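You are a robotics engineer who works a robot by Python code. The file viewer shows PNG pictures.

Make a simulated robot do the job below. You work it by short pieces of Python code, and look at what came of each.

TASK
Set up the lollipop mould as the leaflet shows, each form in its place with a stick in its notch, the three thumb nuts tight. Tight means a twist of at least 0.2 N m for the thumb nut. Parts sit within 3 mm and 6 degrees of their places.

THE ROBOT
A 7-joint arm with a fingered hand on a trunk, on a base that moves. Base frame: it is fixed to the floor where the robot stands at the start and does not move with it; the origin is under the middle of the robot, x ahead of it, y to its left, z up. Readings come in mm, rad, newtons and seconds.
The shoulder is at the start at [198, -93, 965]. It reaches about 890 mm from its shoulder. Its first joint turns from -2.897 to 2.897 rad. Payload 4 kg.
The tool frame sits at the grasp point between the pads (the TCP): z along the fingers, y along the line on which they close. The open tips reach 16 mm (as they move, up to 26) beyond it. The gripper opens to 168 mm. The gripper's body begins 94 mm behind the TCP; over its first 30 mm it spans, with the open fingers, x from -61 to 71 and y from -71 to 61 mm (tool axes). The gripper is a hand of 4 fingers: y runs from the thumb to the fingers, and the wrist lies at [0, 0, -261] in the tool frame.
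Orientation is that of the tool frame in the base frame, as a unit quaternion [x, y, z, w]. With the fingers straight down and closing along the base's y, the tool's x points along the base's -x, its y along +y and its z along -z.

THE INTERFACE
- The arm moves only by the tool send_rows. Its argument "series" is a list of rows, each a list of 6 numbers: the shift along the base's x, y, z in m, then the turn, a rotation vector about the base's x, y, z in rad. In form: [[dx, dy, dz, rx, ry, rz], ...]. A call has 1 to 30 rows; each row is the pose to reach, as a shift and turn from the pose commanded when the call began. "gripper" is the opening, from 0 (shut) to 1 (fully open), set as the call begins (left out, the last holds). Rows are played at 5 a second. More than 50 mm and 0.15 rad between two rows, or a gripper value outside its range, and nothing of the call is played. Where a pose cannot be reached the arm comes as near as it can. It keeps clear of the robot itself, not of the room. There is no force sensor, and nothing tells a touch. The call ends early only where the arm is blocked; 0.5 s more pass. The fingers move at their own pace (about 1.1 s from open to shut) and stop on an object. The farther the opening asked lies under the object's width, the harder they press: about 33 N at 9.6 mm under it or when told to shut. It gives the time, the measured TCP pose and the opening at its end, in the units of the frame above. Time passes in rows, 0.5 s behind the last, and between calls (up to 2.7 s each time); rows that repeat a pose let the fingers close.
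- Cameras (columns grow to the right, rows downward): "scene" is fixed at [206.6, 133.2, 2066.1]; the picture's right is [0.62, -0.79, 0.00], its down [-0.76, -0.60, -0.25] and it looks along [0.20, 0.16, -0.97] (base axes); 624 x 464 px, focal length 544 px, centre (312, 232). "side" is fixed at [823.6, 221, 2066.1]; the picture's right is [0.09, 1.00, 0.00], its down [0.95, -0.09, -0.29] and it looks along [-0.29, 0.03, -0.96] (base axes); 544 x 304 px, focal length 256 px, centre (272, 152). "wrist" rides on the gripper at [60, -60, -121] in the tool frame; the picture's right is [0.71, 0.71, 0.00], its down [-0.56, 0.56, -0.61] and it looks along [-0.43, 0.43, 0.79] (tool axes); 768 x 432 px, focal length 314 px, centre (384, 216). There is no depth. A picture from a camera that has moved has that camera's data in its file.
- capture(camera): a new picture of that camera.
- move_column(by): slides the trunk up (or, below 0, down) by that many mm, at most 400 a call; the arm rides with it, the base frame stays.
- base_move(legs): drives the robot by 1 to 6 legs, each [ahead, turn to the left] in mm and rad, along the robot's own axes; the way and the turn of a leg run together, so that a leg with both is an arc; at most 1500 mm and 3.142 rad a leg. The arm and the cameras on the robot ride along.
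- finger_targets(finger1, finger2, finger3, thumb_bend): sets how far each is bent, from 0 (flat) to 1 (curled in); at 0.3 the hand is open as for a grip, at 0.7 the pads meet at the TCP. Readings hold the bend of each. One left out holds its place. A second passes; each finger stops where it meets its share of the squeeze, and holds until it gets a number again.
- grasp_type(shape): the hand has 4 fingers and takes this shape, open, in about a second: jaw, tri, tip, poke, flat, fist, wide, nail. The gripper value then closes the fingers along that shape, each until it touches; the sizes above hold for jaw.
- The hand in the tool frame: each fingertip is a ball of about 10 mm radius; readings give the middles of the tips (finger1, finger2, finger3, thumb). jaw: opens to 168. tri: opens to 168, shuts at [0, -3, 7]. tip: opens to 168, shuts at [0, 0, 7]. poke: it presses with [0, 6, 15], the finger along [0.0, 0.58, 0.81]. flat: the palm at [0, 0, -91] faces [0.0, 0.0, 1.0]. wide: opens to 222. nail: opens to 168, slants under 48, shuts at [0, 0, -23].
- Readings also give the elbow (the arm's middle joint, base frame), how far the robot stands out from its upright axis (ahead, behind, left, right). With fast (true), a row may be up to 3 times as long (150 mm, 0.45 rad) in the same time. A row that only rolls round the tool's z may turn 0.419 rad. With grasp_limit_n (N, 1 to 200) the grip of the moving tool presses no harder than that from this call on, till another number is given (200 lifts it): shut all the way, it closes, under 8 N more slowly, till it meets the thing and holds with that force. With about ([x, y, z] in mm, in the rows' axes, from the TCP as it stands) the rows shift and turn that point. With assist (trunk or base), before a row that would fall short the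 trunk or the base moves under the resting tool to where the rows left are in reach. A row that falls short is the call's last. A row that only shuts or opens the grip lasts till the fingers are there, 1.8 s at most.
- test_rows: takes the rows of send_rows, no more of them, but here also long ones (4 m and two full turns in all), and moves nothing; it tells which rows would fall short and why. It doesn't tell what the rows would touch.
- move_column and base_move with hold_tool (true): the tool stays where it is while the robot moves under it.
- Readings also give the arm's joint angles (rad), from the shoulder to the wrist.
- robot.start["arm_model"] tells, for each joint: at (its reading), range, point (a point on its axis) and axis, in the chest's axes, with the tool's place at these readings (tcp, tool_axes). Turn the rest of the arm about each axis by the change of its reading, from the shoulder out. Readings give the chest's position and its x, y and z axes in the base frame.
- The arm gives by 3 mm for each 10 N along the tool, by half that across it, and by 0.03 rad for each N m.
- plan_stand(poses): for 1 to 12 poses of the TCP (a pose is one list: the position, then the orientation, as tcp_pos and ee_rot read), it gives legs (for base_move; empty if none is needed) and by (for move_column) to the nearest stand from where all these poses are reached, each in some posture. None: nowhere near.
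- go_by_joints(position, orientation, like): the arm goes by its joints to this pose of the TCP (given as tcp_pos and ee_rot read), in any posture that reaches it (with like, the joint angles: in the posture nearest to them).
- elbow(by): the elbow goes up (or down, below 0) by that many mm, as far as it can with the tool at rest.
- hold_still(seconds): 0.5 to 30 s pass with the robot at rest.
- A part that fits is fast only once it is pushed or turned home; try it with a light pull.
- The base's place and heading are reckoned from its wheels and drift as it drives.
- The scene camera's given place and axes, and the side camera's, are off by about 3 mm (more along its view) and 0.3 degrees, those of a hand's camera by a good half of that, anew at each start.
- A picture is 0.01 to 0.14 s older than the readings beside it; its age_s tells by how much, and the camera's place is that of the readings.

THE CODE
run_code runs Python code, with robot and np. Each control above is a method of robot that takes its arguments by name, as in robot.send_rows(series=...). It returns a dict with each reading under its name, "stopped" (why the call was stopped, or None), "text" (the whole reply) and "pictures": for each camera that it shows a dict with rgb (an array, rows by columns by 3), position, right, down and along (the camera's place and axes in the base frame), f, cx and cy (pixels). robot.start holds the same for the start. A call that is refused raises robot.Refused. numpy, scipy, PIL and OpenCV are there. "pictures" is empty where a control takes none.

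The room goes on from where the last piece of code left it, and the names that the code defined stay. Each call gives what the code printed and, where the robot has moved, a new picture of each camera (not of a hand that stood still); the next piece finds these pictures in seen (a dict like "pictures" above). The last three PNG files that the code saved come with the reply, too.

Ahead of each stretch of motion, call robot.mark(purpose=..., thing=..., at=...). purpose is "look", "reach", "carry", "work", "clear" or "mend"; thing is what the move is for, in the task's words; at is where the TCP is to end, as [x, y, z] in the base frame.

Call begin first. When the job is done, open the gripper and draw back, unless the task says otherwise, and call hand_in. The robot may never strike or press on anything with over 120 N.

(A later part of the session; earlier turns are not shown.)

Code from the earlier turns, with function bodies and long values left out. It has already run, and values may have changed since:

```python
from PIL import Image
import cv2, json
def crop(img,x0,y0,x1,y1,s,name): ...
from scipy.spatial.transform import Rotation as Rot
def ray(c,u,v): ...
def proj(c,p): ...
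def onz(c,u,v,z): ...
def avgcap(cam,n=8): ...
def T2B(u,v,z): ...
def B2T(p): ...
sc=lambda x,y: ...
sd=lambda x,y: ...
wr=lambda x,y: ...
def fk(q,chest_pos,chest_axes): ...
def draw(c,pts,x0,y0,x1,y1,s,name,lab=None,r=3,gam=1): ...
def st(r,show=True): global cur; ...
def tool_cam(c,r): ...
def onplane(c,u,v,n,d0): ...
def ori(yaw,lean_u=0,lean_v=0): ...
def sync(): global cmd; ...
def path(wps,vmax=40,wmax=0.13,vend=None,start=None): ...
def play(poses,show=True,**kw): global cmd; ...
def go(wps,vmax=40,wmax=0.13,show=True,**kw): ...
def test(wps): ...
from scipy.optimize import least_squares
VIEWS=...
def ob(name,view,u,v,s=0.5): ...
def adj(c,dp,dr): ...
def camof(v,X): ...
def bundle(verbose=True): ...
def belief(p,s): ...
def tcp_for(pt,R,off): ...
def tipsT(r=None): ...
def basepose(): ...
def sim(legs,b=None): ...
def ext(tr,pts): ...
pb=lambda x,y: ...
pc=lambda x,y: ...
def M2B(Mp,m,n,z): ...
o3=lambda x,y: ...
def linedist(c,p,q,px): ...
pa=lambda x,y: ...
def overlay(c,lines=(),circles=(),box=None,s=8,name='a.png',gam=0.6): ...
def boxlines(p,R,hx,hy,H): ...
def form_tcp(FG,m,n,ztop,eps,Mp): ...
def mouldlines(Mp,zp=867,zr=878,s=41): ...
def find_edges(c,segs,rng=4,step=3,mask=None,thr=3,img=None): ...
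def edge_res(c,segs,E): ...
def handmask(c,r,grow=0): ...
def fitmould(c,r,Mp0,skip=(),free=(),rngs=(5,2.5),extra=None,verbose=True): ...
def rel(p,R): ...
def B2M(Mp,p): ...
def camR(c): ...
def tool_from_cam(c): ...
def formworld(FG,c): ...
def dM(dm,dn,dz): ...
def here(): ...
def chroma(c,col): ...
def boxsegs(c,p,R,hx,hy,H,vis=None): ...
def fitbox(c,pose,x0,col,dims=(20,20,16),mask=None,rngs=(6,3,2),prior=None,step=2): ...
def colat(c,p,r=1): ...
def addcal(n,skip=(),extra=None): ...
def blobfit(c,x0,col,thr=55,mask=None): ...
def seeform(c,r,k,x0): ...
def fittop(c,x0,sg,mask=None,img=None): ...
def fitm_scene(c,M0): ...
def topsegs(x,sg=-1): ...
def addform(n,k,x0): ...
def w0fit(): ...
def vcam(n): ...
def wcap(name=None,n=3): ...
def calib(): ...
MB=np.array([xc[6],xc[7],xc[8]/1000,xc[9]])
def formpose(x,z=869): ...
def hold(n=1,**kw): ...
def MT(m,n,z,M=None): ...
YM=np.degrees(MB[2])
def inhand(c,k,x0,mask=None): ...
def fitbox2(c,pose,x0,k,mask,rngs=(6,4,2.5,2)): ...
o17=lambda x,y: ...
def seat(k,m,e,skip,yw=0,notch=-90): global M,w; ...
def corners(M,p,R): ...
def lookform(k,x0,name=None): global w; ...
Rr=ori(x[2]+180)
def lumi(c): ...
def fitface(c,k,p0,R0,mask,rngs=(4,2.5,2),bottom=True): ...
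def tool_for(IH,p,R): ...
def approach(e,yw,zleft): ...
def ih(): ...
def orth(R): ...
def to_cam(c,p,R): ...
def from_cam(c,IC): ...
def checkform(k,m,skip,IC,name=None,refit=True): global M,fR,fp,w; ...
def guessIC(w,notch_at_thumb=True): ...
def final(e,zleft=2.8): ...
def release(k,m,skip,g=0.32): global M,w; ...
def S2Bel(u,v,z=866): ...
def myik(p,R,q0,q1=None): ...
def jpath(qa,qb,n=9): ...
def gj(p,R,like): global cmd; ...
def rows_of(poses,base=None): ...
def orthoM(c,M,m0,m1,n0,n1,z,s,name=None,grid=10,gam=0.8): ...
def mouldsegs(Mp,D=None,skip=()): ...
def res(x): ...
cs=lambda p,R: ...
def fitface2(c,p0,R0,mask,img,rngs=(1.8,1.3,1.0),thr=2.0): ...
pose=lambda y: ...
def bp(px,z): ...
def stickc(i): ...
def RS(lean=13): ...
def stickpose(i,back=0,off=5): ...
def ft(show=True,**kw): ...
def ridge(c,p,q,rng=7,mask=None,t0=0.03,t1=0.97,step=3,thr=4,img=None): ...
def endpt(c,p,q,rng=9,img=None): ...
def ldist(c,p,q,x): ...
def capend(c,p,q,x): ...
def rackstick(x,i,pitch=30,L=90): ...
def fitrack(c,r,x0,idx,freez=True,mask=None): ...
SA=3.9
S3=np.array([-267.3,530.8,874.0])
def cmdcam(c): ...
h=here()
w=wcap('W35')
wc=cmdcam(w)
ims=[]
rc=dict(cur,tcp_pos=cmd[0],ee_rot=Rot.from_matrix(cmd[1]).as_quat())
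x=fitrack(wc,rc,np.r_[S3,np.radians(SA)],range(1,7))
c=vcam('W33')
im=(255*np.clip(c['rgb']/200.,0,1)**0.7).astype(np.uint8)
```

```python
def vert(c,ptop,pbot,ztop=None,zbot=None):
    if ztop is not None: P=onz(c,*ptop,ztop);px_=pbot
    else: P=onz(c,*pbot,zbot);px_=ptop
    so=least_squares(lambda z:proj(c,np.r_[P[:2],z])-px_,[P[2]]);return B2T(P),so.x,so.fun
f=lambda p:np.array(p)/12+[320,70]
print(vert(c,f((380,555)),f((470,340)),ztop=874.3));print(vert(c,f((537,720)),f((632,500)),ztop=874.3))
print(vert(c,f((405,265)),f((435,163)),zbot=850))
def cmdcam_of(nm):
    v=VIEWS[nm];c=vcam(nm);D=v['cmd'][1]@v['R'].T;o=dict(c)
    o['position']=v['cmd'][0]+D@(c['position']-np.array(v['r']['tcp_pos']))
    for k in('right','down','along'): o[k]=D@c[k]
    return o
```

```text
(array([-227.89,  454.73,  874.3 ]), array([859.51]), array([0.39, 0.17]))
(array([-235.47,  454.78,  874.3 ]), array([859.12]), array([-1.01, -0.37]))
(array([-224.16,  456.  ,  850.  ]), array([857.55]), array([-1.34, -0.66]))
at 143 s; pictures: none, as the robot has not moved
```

```python
SL=88.2
rackstick.__defaults__=(30,SL)
SA=3.7;SD=np.array([np.cos(np.radians(SA)),np.sin(np.radians(SA)),0]);SN=np.array([-SD[1],SD[0],0])
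S3=np.array([-267.5,530.8,873.6])
RS.__defaults__=(3,)
def stickpose(i,back=0,off=1.5): return tcp_for(stickc(i)-SD*off,RS(),(0,0,3+back))
robot.mark(purpose='mend',thing='stick',at=T2B(*stickpose(1)).round().tolist())
ft(finger1=0.682,finger3=0.684)
go([(stickpose(1,22),RS()),(stickpose(1,0),RS())],vmax=14,wmax=0.08)
def rackcheck(i,name=None,draw=True):
    global w,wc,x
    w=wcap(name);wc=cmdcam(w);rc=dict(cur,tcp_pos=cmd[0],ee_rot=Rot.from_matrix(cmd[1]).as_quat())
    x=fitrack(wc,rc,np.r_[S3,np.radians(SA)],range(i,7),freez=i<4)
    p,q=rackstick(x,i);print('stick in tool',cmd[1].T@(p-cmd[0]),cmd[1].T@(q-cmd[0]))
    if draw: overlay(wc,[list(rackstick(x,j)) for j in range(i,7)],[],(200,50,480,290),5,'a.png',gam=0.7)
rackcheck(1,'W36')
```

```text
t 143.4 stop None | tcpT [-261.75  468.55  919.1 ] z [-0.01  0.21 -0.98] y [-1.   -0.07 -0.  ] gap 112.6
  q [-1.15 -0.49  0.35  1.96  0.27  0.74 -0.56] bend [0.68, 1.0, 0.68, 0.04] tips [[14.4, -0.1, 7.0], [-0.1, -22.9, -52.2], [-14.5, -0.7, 8.1], [0.1, -124.4, -13.6]] trunk [-588.0, 2.0] base [204.5, -23.0, 0.513]
t 145.1 stop None | tcpT [-265.77  470.41  875.9 ] z [-0.    0.05 -1.  ] y [-1.   -0.07 -0.  ] gap 112.6
  q [-1.1  -0.41  0.5   1.87  0.06  0.75 -0.53] bend [0.68, 1.0, 0.68, 0.04] tips [[14.4, -0.1, 7.0], [-0.1, -22.9, -52.2], [-14.5, -0.7, 8.1], [0.1, -124.4, -13.6]] trunk [-588.0, 2.0] base [204.5, -23.0, 0.513]
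rack [-267.92  532.67  873.98] 3.8 91 0.18 [(1, 1, np.float64(4.9)), (1, -1, np.float64(-0.9)), (2, 1, np.float64(-0.0)), (3, 1, np.float64(-0.0))] [(1, np.float64(0.0)), (2, np.float64(0.45)), (3, np.float64(0.09)), (4, np.float64(-0.03)), (5, np.float64(-0.27)), (6, np.float64(9.0))]
stick in tool [-1.83 42.8   2.72] [ -1.98 -45.4    2.72]
at 145 s; pictures: scene, wrist, side, a.png
```

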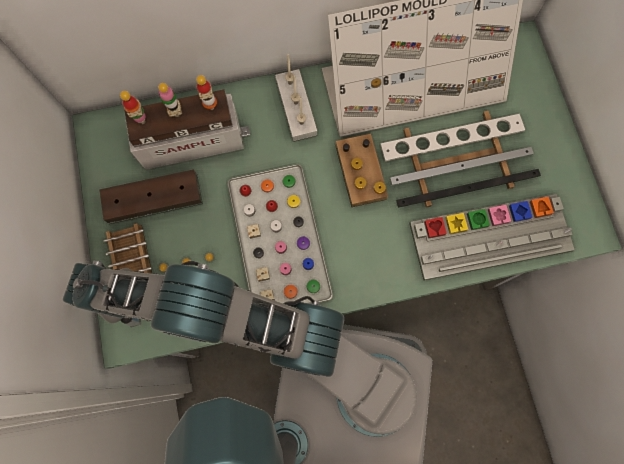

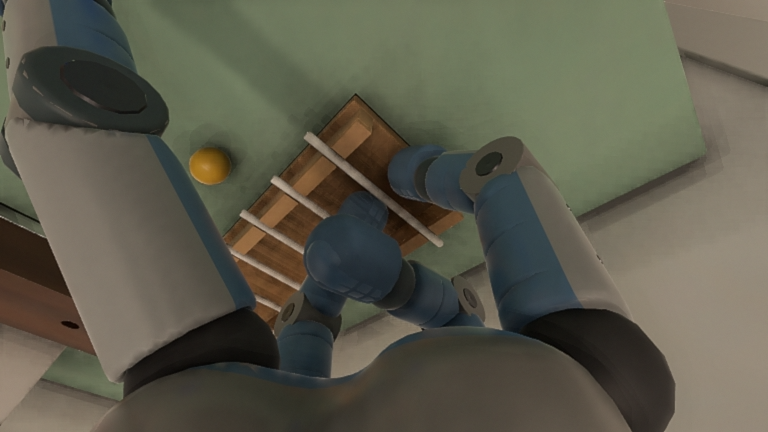

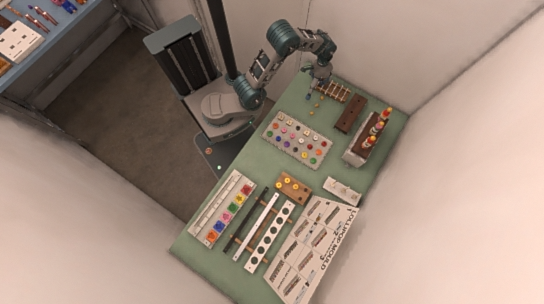

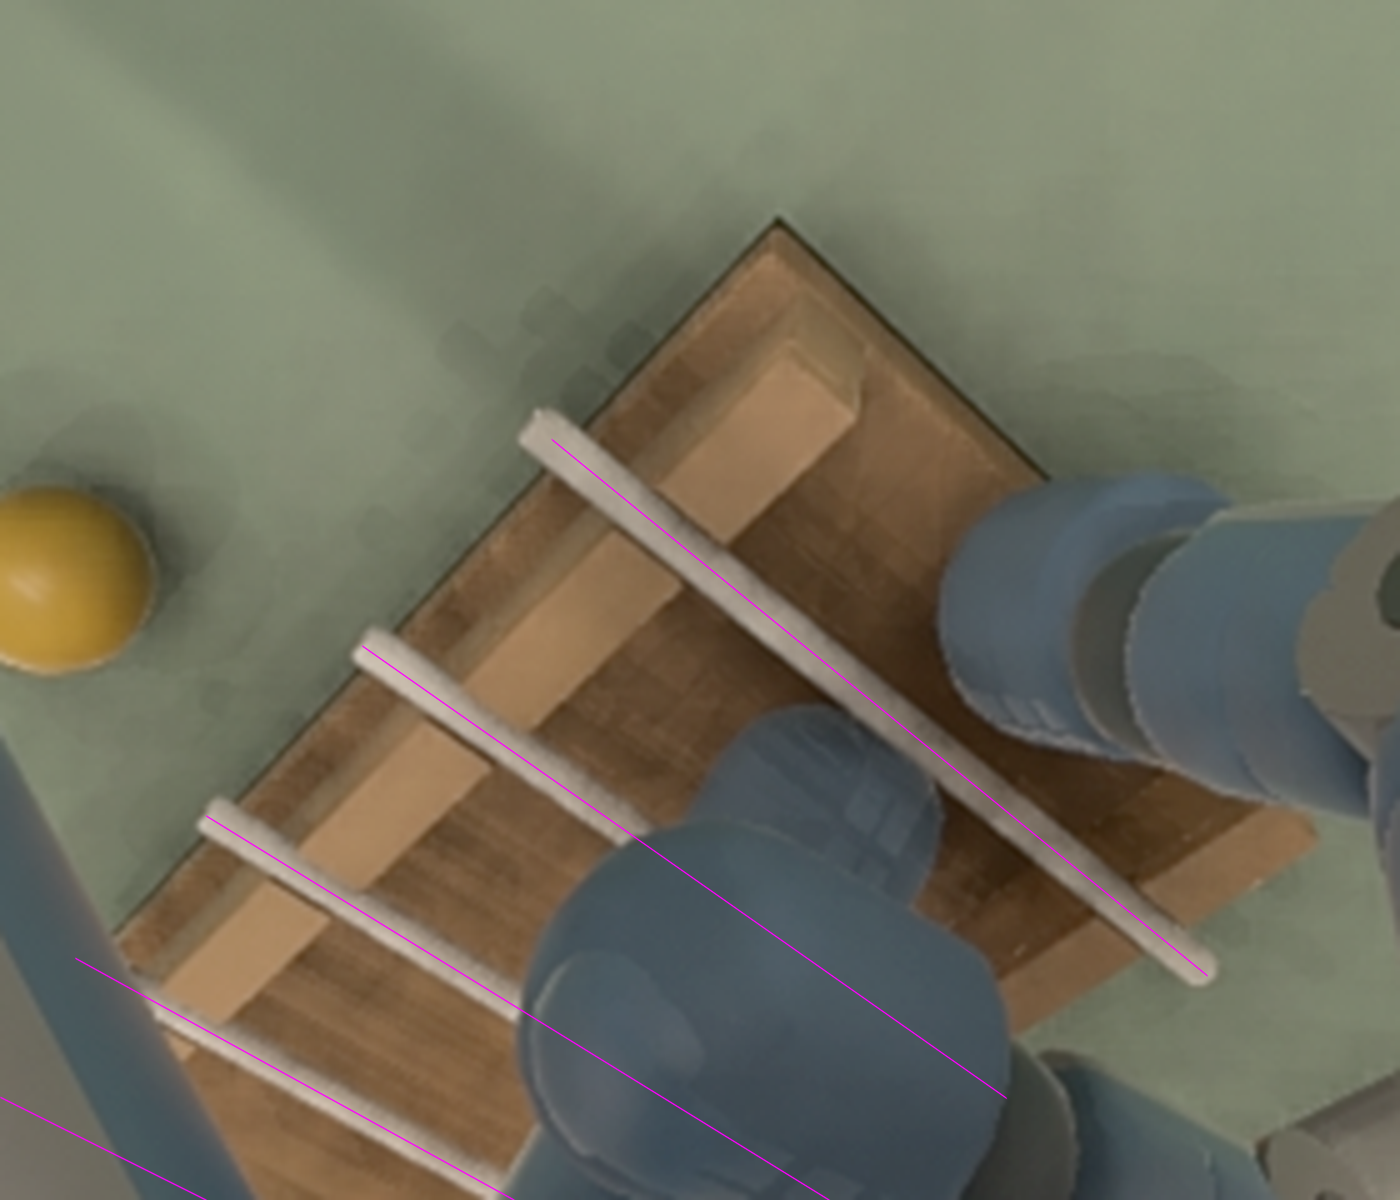

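```python
h=here()+SN*1.8+SD*0.6
play([(T2B(*h),cmd[1])])
ft(finger1=0.706,finger3=0.706)
w=wcap('W37');wc=cmdcam(w)
overlay(wc,[],[],(280,100,480,270),7,'a.png',gam=0.6)
robot.mark(purpose='carry',thing='stick',at=T2B(*MT(-125,-45,880)).round().tolist())
go([(h+[0,0,10],cmd[1]),(h+[4,0,30],RS())],vmax=10)
w=wcap('W38');wc=cmdcam(w)
overlay(wc,[],[],(280,100,480,270),7,'b.png',gam=0.6)
```

```text
t 145.7 stop None | tcpT [-265.2  472.7  876.5] z [-0.    0.05 -1.  ] y [-1.   -0.07 -0.  ] gap 112.6
  q [-1.09 -0.41  0.5   1.87  0.06  0.75 -0.54] bend [0.68, 1.0, 0.68, 0.04] tips [[14.4, -0.1, 7.0], [-0.1, -22.9, -52.2], [-14.5, -0.7, 8.1], [0.1, -124.4, -13.6]] trunk [-588.0, 2.0] base [204.5, -23.0, 0.513]
t 146.9 stop None | tcpT [-265.64  472.6   876.3 ] z [-0.    0.05 -1.  ] y [-1.   -0.07 -0.  ] gap 112.5
  q [-1.09 -0.41  0.5   1.86  0.06  0.75 -0.54] bend [0.7, 1.0, 0.7, 0.04] tips [[9.2, 0.2, 6.9], [-0.1, -22.9, -52.2], [-10.4, -0.2, 7.0], [0.1, -124.4, -13.6]] trunk [-588.0, 2.0] base [204.5, -23.0, 0.513]
t 148.3 stop None | tcpT [-260.01  472.08  906.5 ] z [-0.    0.05 -1.  ] y [-1.   -0.07 -0.  ] gap 111.9
  q [-1.13 -0.36  0.41  1.88  0.07  0.82 -0.56] bend [0.7, 1.0, 0.7, 0.04] tips [[10.3, 0.0, 7.0], [-0.1, -22.9, -52.2], [-9.7, -0.4, 7.2], [0.1, -124.4, -13.6]] trunk [-588.0, 2.0] base [204.5, -23.0, 0.513]
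at 148 s; pictures: scene, wrist, side, a.png, b.png
```

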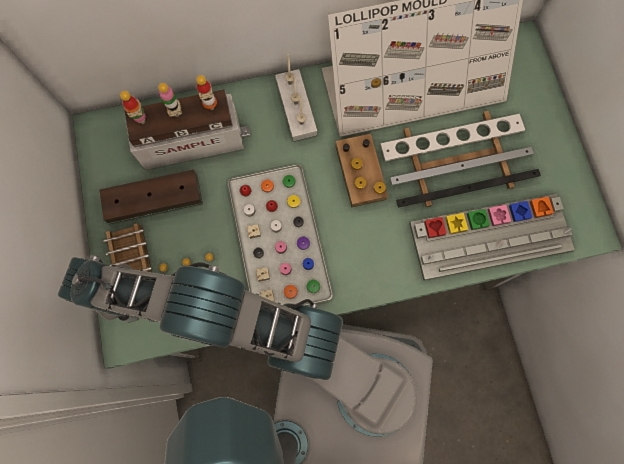

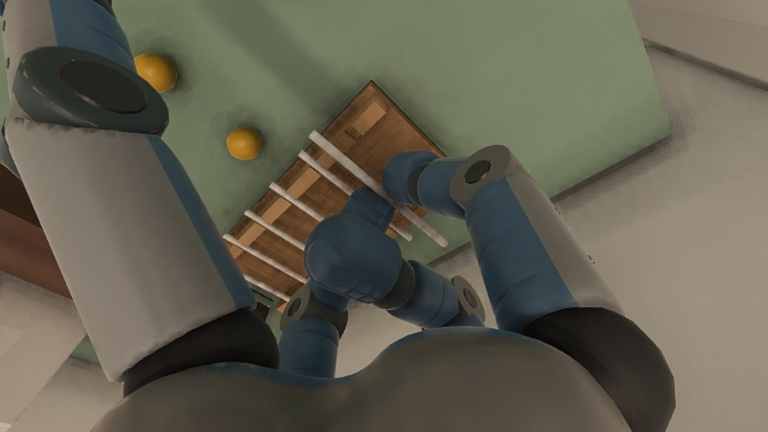

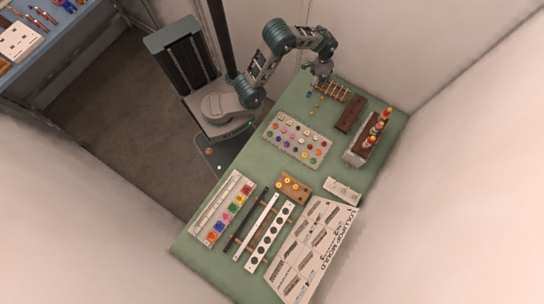

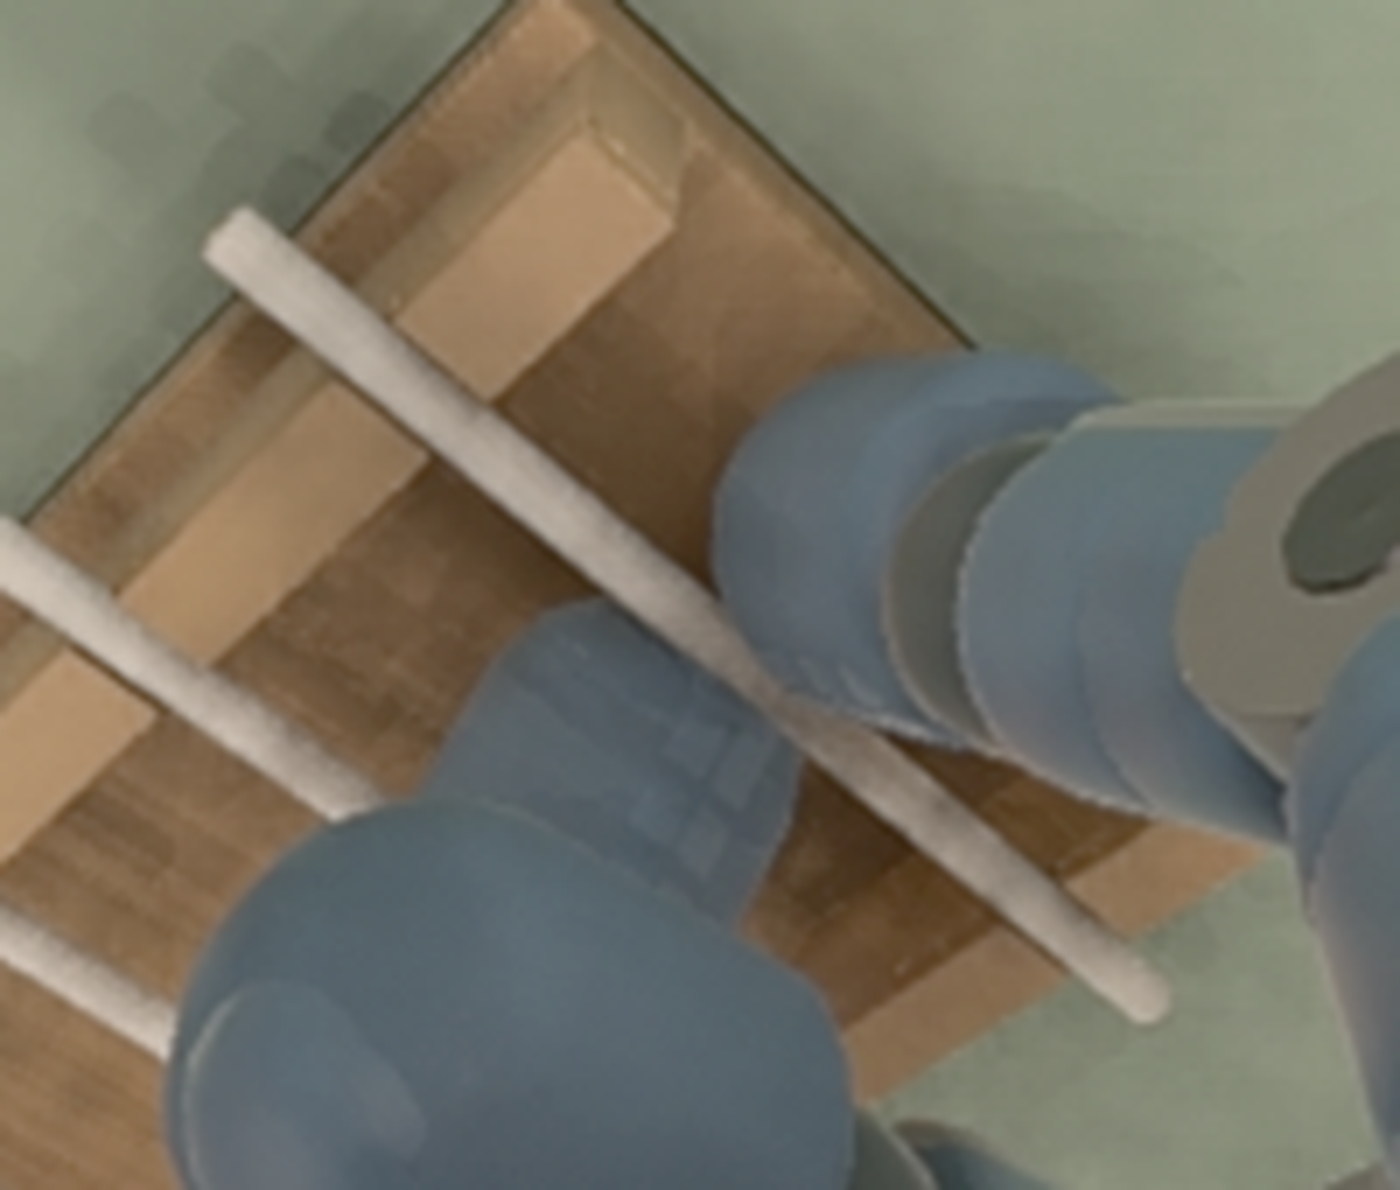

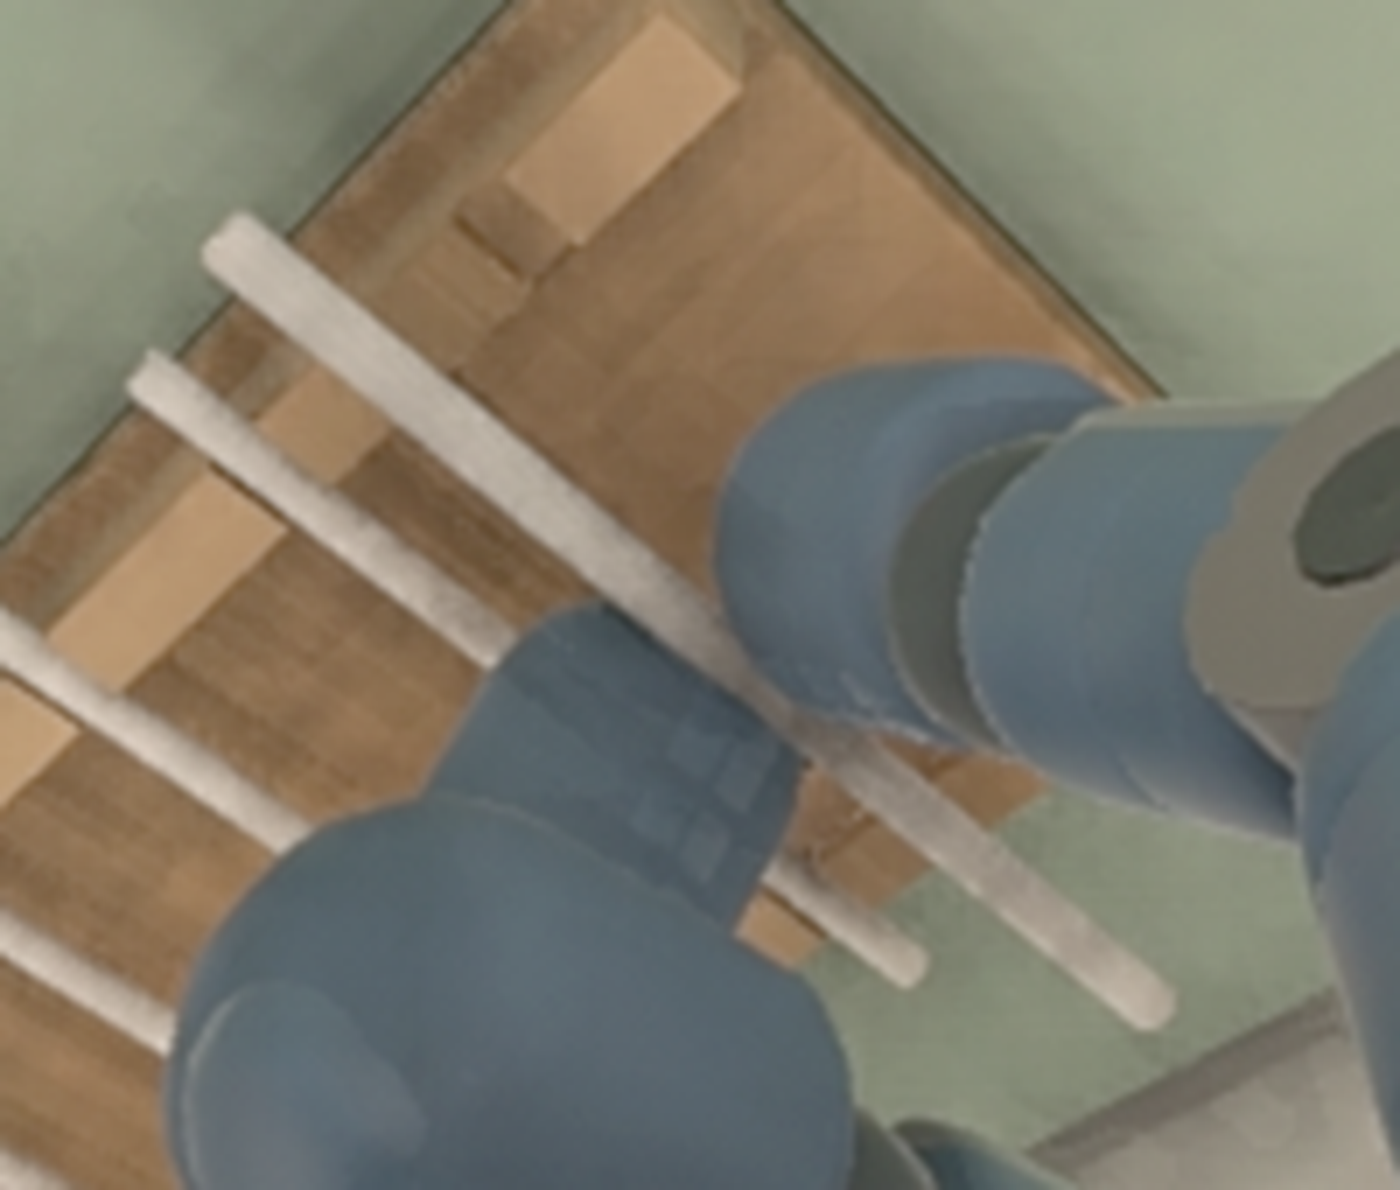

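```python
def stickfit(c,r,IS0=None,mask=None,x0=None):
    "stick ends in the tool frame, from the picture, in the plane x=x0 between the pads"
    wt=tool_cam(c,r);x0=(r['fingertips'][0][0]+r['fingertips'][2][0])/2*0.3 if x0 is None else x0
    P=[np.array([x0,-46,2.3]),np.array([x0,43.5,2.3])] if IS0 is None else [a.copy() for a in IS0]
    def plane(px_): o,d=ray(wt,*px_);return o+d*(x0-o[0])/d[0]
    for rg in (6,2.5):
        D=ridge(wt,P[0],P[1],rg,None,0.02,0.36,2,thr=2)+ridge(wt,P[0],P[1],rg,None,0.74,0.97,2,thr=2)
        Q=np.array([plane(d[1]) for d in D])
        so=least_squares(lambda a:Q[:,2]-a[0]-a[1]*Q[:,1],[np.median(Q[:,2]),0],loss='cauchy',f_scale=0.2);a=so.x
        P=[np.array([x0,p[1],a[0]+a[1]*p[1]]) for p in P]
    out=[]
    for A,B in((P[1],P[0]),(P[0],P[1])):
        e_,s_=endpt(wt,A,B,7);f=lambda y:np.array([x0,y,a[0]+a[1]*y])
        y=least_squares(lambda y:capend(wt,A,f(y[0]),e_),[B[1]]).x[0];out.append(f(y));print('end',f(y),round(s_,1),end=' ')
    print('len',round(np.linalg.norm(out[1]-out[0]),1),'n',len(D),'med',np.median(np.abs(so.fun)).round(2))
    return out
for nm in('W37','W38'): IS=stickfit(vcam(nm),VIEWS[nm]['r'])
def slotpose(m,up=0,n=-45.3): return MT(m,n,876.5+2.3+up)+[0,0,MB[3]*0]
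print(MB,MT(-125,-45.3,880),YM)
RM=ori(90+YM)
def carry_stick(m):
    hv=slotpose(m,13)
    go([(here()+[45,14,32],RS(2)@Rot.from_rotvec([0,0,0.05]).as_matrix()),((-40,540,962),ori(164)),((190,575,965),ori(132)),((min(hv[0]-75,420),515,950),ori(100)),(hv+[-6,3,24],ori(90+YM+1)),(hv,RM)],vmax=44)
carry_stick(-125)
w=wcap('W39');M=fitmould(w,cur,MB,skip=(1,2,3,4,5,6))
IS=stickfit(w,cur,IS)
Rm=Rot.from_quat(cur['ee_rot']).as_matrix();SP=[np.array(cur['tcp_pos'])+Rm@p for p in IS];print([B2M(M,p) for p in SP])
overlay(w,[s[:2] for s in mouldsegs(M)]+[SP],[],(260,70,520,290),5)
```

```text
end [ -0.18 -47.01   1.44] 37.7 end [-0.18 41.45  1.32] 18.4 len 88.5 n 48 med 0.12
end [  0.09 -46.33   3.76] 31.9 end [ 0.09 43.39  3.71] 20.9 len 89.7 n 48 med 0.04
[543.86 487.38  -0.02   0.83] [417.94 444.71 880.  ] -1.2003039918009908
t 152.8 stop None | tcpT [417.76 443.79 891.2 ] z [ 0.    0.01 -1.  ] y [0.02 1.   0.01] gap 111.9
  q [-0.17  0.85 -0.03  2.57 -0.    0.6  -1.03] bend [0.7, 1.0, 0.7, 0.04] tips [[9.3, 0.0, 6.0], [-0.1, -22.9, -52.2], [-9.5, 0.5, 5.2], [0.1, -124.4, -13.6]] trunk [-588.0, 2.0] base [204.5, -23.0, 0.513]
mould [543.28 486.47] deg -1.20 dz 1.77 {} n 291 med 0.18
end [ -0.03 -45.55   2.59] 38.7 end [-0.03 45.02  3.36] 57.0 len 90.6 n 48 med 0.09
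[array([-124.52,  -90.84,  886.61]), array([-124.59,   -0.27,  886.31])]
at 153 s; pictures: scene, wrist, side, a.png
```

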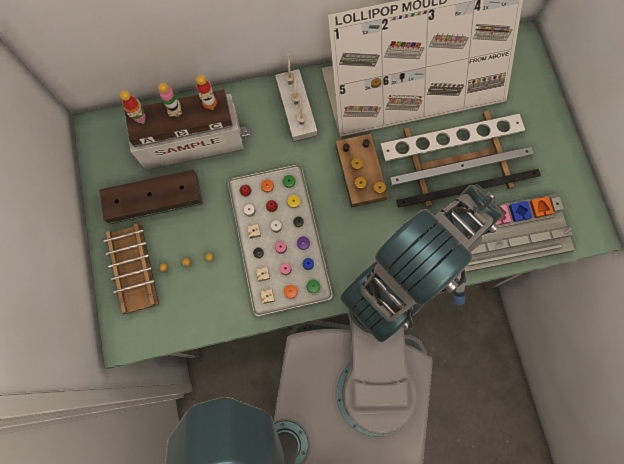

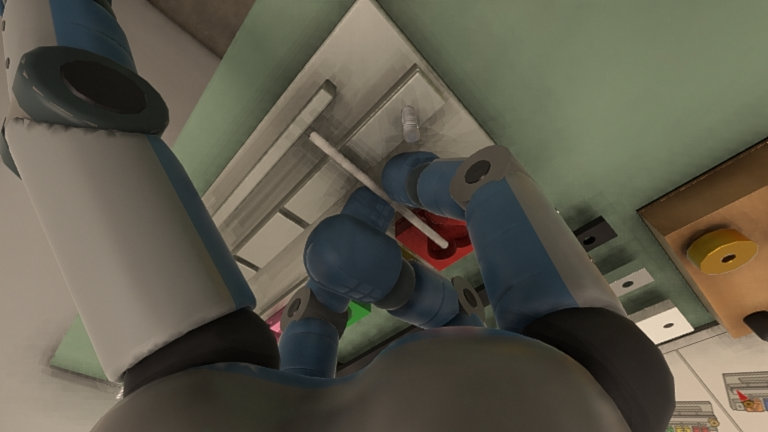

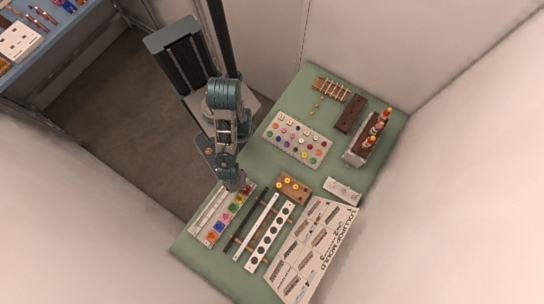

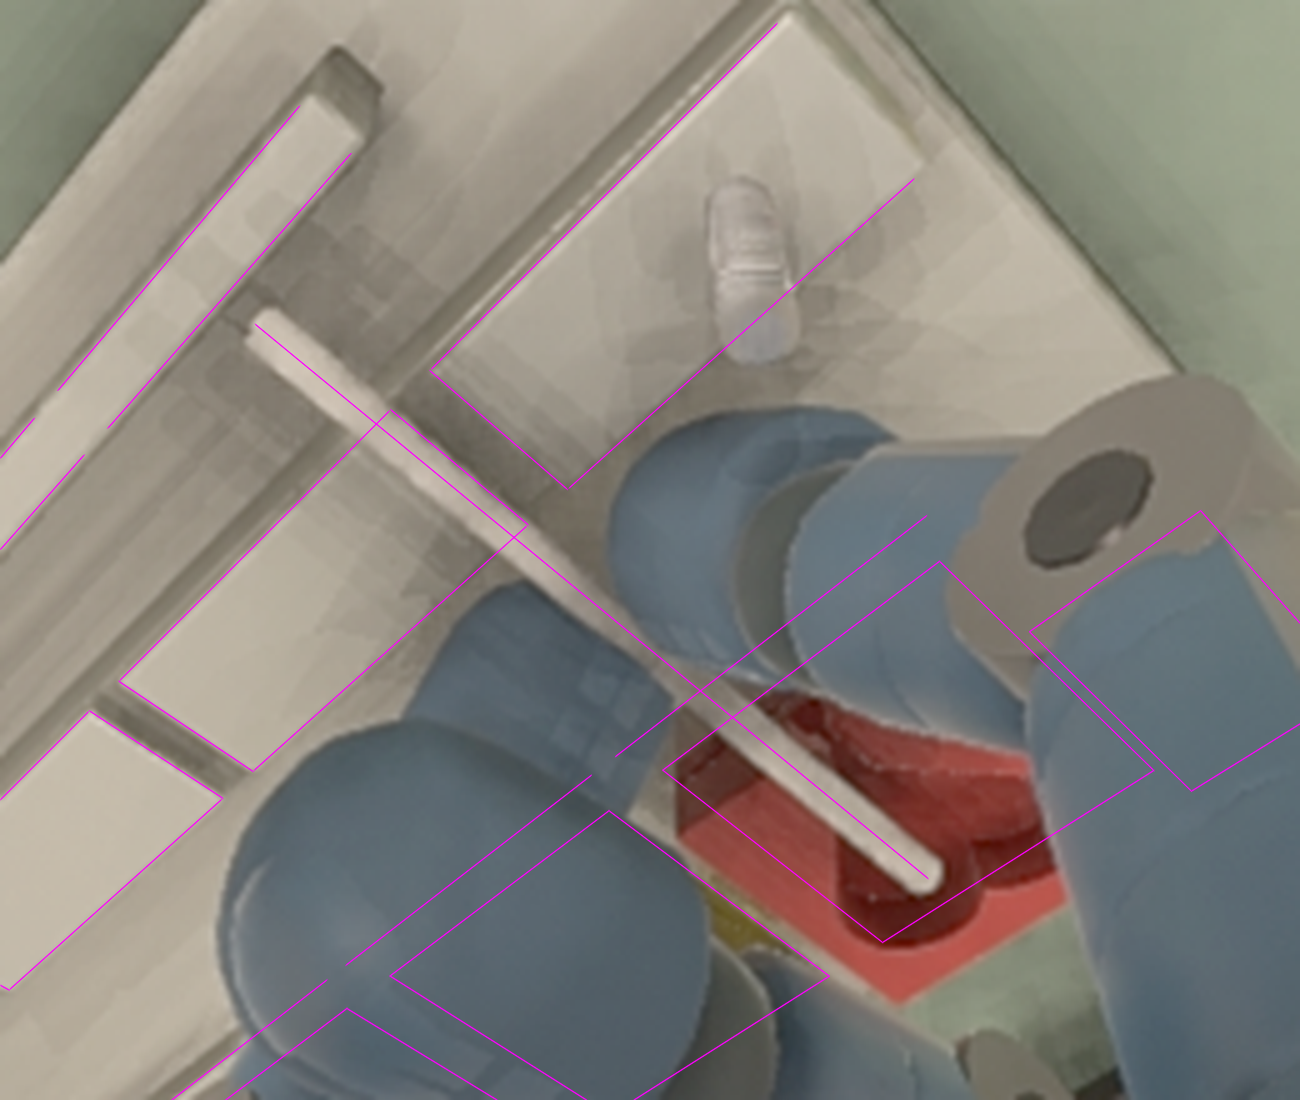

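```python
def stickcheck(m,name=None,fit=True):
    global w,M,IS,SP
    w=wcap(name);M=fitmould(w,cur,MB,skip=(1,2,3,4,5,6))
    if fit: IS=stickfit(w,cur,IS)
    Rm=Rot.from_quat(cur['ee_rot']).as_matrix();SP=[np.array(cur['tcp_pos'])+Rm@p for p in IS];E=np.array([B2M(M,p)-[m,0,876.5] for p in SP]);print(E)
    overlay(w,[s[:2] for s in mouldsegs(M)]+[SP],[],(260,70,520,290),5);return E
h=here()+dM(-0.4,-1.3,0)
test([(h+[0,0,-4],cmd[1]),(h+[0,0,-9.3],cmd[1])])
go([(h+[0,0,-4],cmd[1]),(h+[0,0,-9.3],cmd[1])],vmax=6)
E=stickcheck(-125,fit=False)
```

```text
every row is in reach
fingertips at the last pose, as now bent (base frame): [[598.0, 80.0, 876.0], [589.0, 57.0, 934.0], [611.0, 69.0, 876.0], [522.0, -20.0, 896.0]]
t 154.1 stop None | tcpT [416.84 443.8  882.  ] z [ 0.  0. -1.] y [0.02 1.   0.  ] gap 111.9
  q [-0.31  1.05  0.06  2.5  -0.    0.57 -1.09] bend [0.7, 1.0, 0.7, 0.04] tips [[9.3, 0.0, 6.0], [-0.1, -22.9, -52.2], [-9.5, 0.5, 5.2], [0.1, -124.4, -13.6]] trunk [-588.0, 2.0] base [204.5, -23.0, 0.513]
mould [542.69 486.03] deg -1.34 dz 2.93 {} n 256 med 0.16
[[  0.35 -90.71  -0.17]
 [  0.07  -0.13  -0.64]]
at 154 s; pictures: scene, wrist, side, a.png
```

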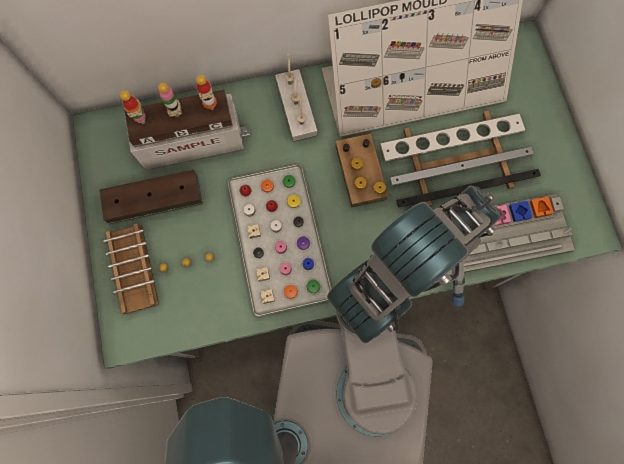

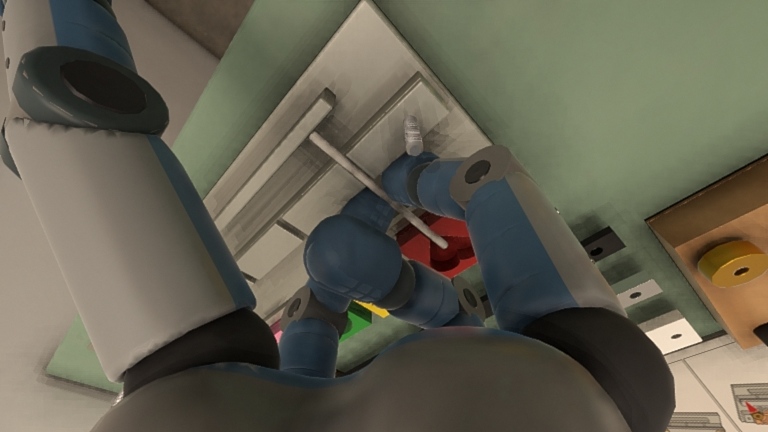

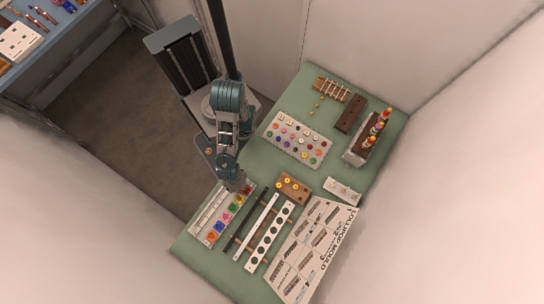

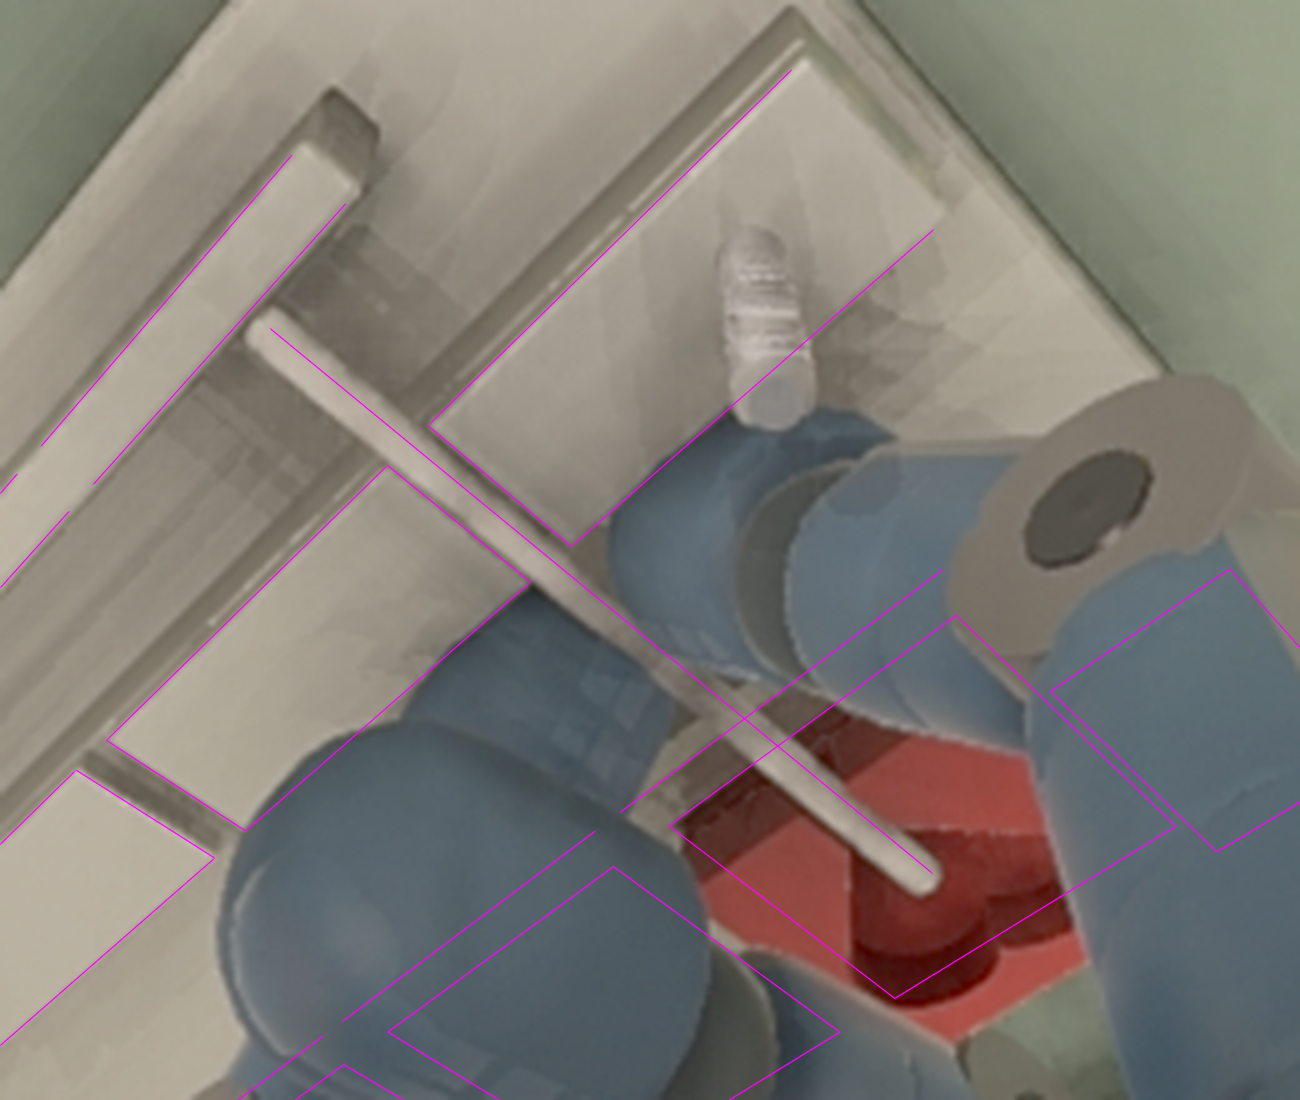

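```python
tcs=[tool_cam(vcam(k),v['r']) for k,v in VIEWS.items() if v.get('kind')=='wrist']
print(np.std([t['position'] for t in tcs],0),np.std([t['along'] for t in tcs],0))
TC=dict(tcs[-1]);TC['position']=np.mean([t['position'] for t in tcs],0)
Rr=orth(np.array([np.mean([t[k] for t in tcs],0) for k in('right','down','along')]))
TC['right'],TC['down'],TC['along']=Rr
print(TC['position'],Rr)
def tcam(c): return dict(TC,rgb=c['rgb'])
def cmdcam(c,pose=None):
    p,R=pose or cmd
    return dict(c,position=p+R@TC['position'],right=R@TC['right'],down=R@TC['down'],along=R@TC['along'])
def rcmd(): return dict(cur,tcp_pos=cmd[0],ee_rot=Rot.from_matrix(cmd[1]).as_quat())
def ccap(name=None): return cmdcam(wcap(name))
robot.mark(purpose='clear',thing='stick',at=T2B(*(here()+[0,0,50])).round().tolist())
ft(finger1=0.682,finger3=0.684)
w=ccap('W40');M=fitmould(w,rcmd(),MB,skip=(1,2,3,4,5,6))
SP=[M2B(M,-125,-92.5,876.5+M[3]),M2B(M,-125,-2.5,876.5+M[3])]
overlay(w,[s[:2] for s in mouldsegs(M)]+[SP],[],(260,70,520,290),5)
```

```text
Traceback (most recent call last):
  File "code112", line 2, in <module>
    tcs=[tool_cam(vcam(k),v['r']) for k,v in VIEWS.items() if v.get('kind')=='wrist']
                          ~^^^^^
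KeyError: 'r'
at 154 s; pictures: none, as the robot has not moved
```

```python
tcs=[tool_cam(vcam(k),v['r']) for k,v in VIEWS.items() if v.get('kind')=='wrist' and 'r' in v]
print(len(tcs),np.std([t['position'] for t in tcs],0),np.std([t['along'] for t in tcs],0))
TC=dict(tcs[-1]);TC['position']=np.mean([t['position'] for t in tcs],0)
Rr=orth(np.array([np.mean([t[k] for t in tcs],0) for k in('right','down','along')]))
TC['right'],TC['down'],TC['along']=Rr
print(TC['position'],Rr)
def tcam(c): return dict(TC,rgb=c['rgb'])
def cmdcam(c,pose=None):
    p,R=pose or cmd
    return dict(c,position=p+R@TC['position'],right=R@TC['right'],down=R@TC['down'],along=R@TC['along'])
def rcmd(): return dict(cur,tcp_pos=cmd[0],ee_rot=Rot.from_matrix(cmd[1]).as_quat())
def ccap(name=None): return cmdcam(wcap(name))
robot.mark(purpose='clear',thing='stick',at=T2B(*(here()+[0,0,50])).round().tolist())
ft(finger1=0.682,finger3=0.684)
w=ccap('W40');M=fitmould(w,rcmd(),MB,skip=(1,2,3,4,5,6))
SP=[M2B(M,-125,-92.5,876.5+M[3]),M2B(M,-125,-2.5,876.5+M[3])]
overlay(w,[s[:2] for s in mouldsegs(M)]+[SP],[],(260,70,520,290),5)
```

```text
39 [0.85 0.85 0.88] [0. 0. 0.]
[  59.4   -63.   -121.63] [[ 0.71  0.71  0.  ]
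 [-0.56  0.56 -0.62]
 [-0.44  0.43  0.79]]
t 154.9 stop None | tcpT [416.99 443.15 883.  ] z [ 0.  0. -1.] y [0.02 1.   0.  ] gap 112.6
  q [-0.31  1.05  0.06  2.5  -0.    0.57 -1.09] bend [0.68, 1.0, 0.68, 0.04] tips [[14.5, 0.5, 5.5], [-0.1, -22.9, -52.2], [-14.4, -0.7, 6.7], [0.1, -124.4, -13.6]] trunk [-588.0, 2.0] base [204.5, -23.0, 0.513]
mould [543.79 485.93] deg -1.42 dz 0.94 {} n 258 med 0.17
at 155 s; pictures: scene, wrist, side, a.png
```

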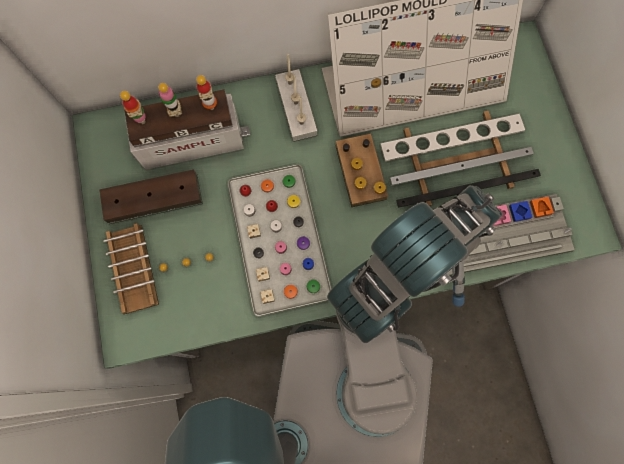

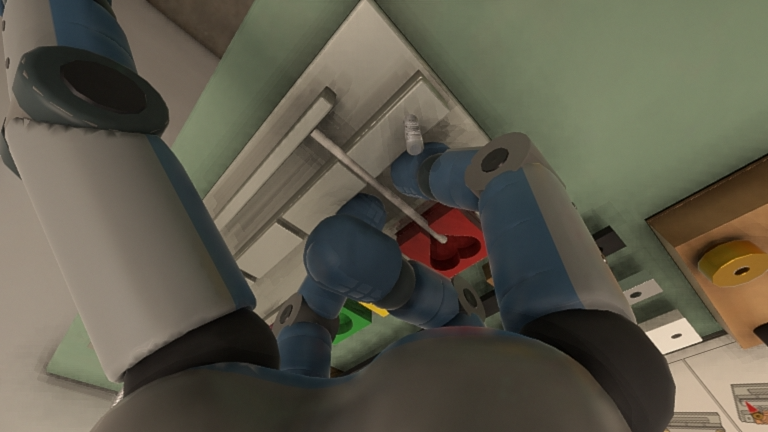

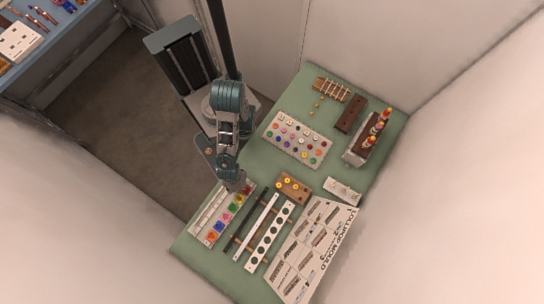

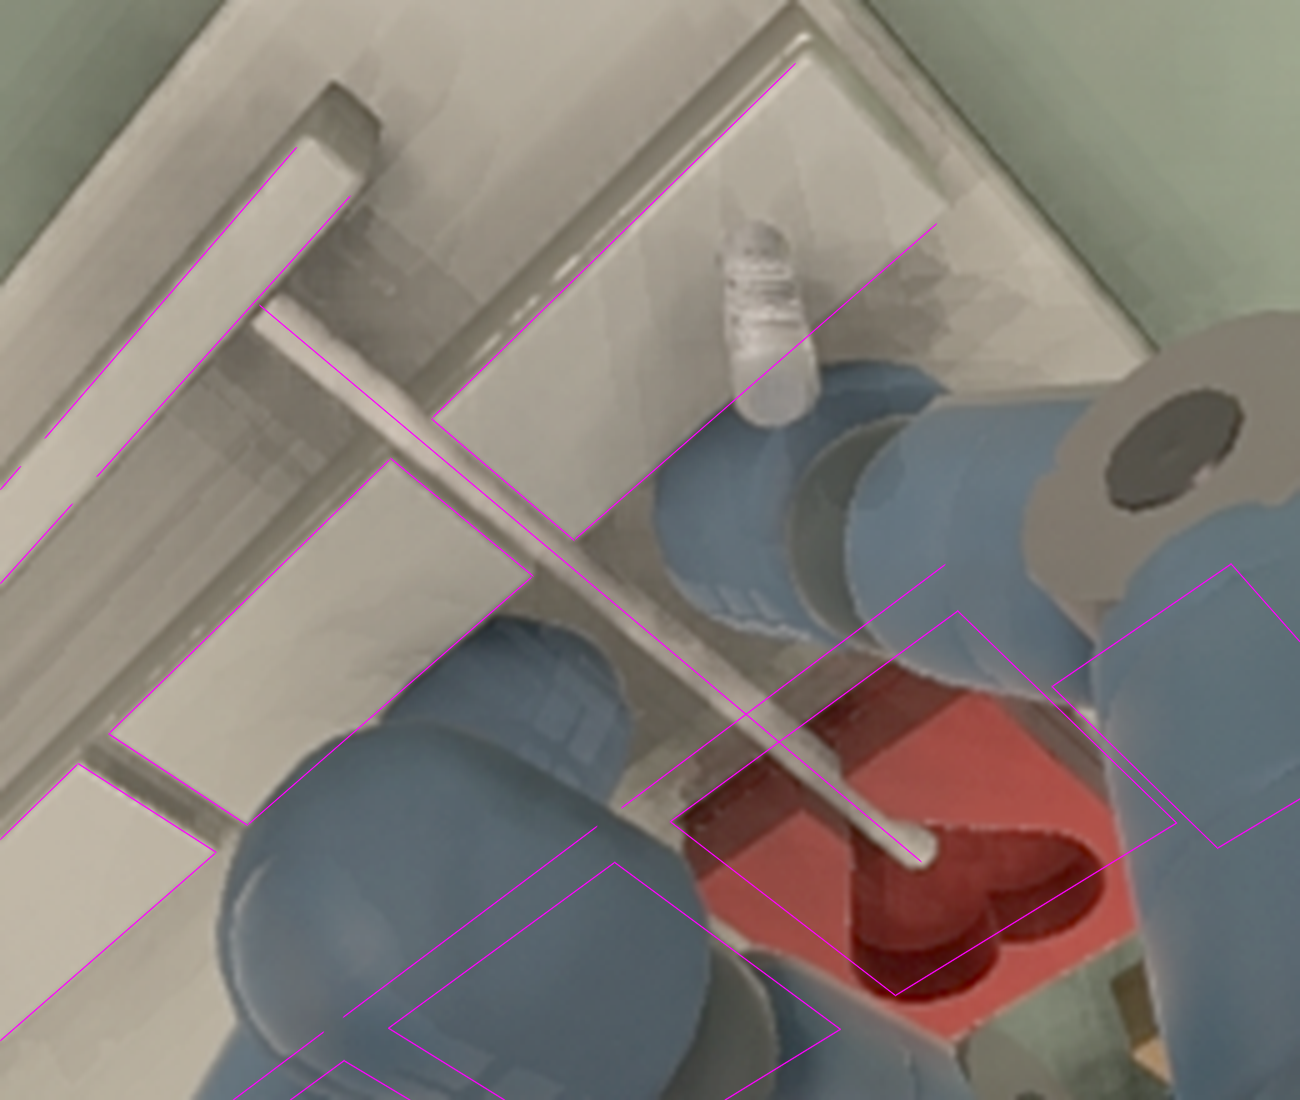

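```python
SL=90;rackstick.__defaults__=(30,SL)
for nm,idx in (('W33',range(1,7)),('W36',range(2,6)),('W38',range(2,7))):
    v=VIEWS[nm];fitrack(cmdcam(vcam(nm),v['cmd']),dict(v['r'],tcp_pos=v['cmd'][0],ee_rot=Rot.from_matrix(v['cmd'][1]).as_quat()),np.r_[S3,np.radians(SA)],idx)
def stickfit(c,r,IS0=None,x0=0.0):
    wt=tcam(c)
    P=[np.array([x0,-46,2.3]),np.array([x0,44,2.3])] if IS0 is None else [a.copy() for a in IS0]
    def plane(px_): o,d=ray(wt,*px_);return o+d*(x0-o[0])/d[0]
    for rg in (6,2.5):
        D=ridge(wt,P[0],P[1],rg,None,0.02,0.36,2,thr=2)+ridge(wt,P[0],P[1],rg,None,0.74,0.97,2,thr=2)
        Q=np.array([plane(d[1]) for d in D])
        so=least_squares(lambda a:Q[:,2]-a[0]-a[1]*Q[:,1],[np.median(Q[:,2]),0],loss='cauchy',f_scale=0.2);a=so.x
        P=[np.array([x0,p[1],a[0]+a[1]*p[1]]) for p in P]
    out=[]
    for A,B in((P[1],P[0]),(P[0],P[1])):
        e_,s_=endpt(wt,A,B,7);f=lambda y:np.array([x0,y,a[0]+a[1]*y])
        y=least_squares(lambda y:capend(wt,A,f(y[0]),e_),[B[1]]).x[0];out.append(f(y));print('end',f(y),round(s_,1),end=' ')
    print('len',round(np.linalg.norm(out[1]-out[0]),1),'n',len(D),'med',np.median(np.abs(so.fun)).round(2))
    return out
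for nm in('W37','W38','W39'): IS=stickfit(vcam(nm),None)
```

```text
rack [-268.23  531.54  874.24] 3.61 130 0.11 [(1, 1, np.float64(-0.0)), (1, -1, np.float64(-2.6)), (2, 1, np.float64(-0.1)), (3, 1, np.float64(0.1)), (4, 1, np.float64(0.0))] [(1, np.float64(-0.05)), (2, np.float64(0.03)), (3, np.float64(-0.02)), (4, np.float64(0.04)), (5, np.float64(-0.03)), (6, np.float64(-0.0))]
rack [-268.35  531.64  874.38] 3.86 56 0.14 [(2, 1, np.float64(0.0)), (3, 1, np.float64(-0.0))] [(2, np.float64(-0.06)), (3, np.float64(-0.09)), (4, np.float64(0.06)), (5, np.float64(-0.11))]
rack [-269.47  531.71  874.44] 3.83 83 0.14 [(2, 1, np.float64(-0.1)), (3, 1, np.float64(0.1)), (4, 1, np.float64(0.2)), (5, 1, np.float64(-0.1))] [(2, np.float64(0.02)), (3, np.float64(0.1)), (4, np.float64(-0.03)), (5, np.float64(0.01)), (6, np.float64(-0.02))]
end [  0.   -46.51   3.53] 37.7 end [ 0.   42.6   3.53] 18.4 len 89.1 n 48 med 0.12
end [  0.   -46.48   2.95] 31.6 end [ 0.   42.97  3.14] 20.8 len 89.5 n 48 med 0.04
end [  0.   -46.55   1.6 ] 38.1 end [ 0.   43.2   2.16] 56.8 len 89.7 n 49 med 0.1
at 155 s; pictures: none, as the robot has not moved
```

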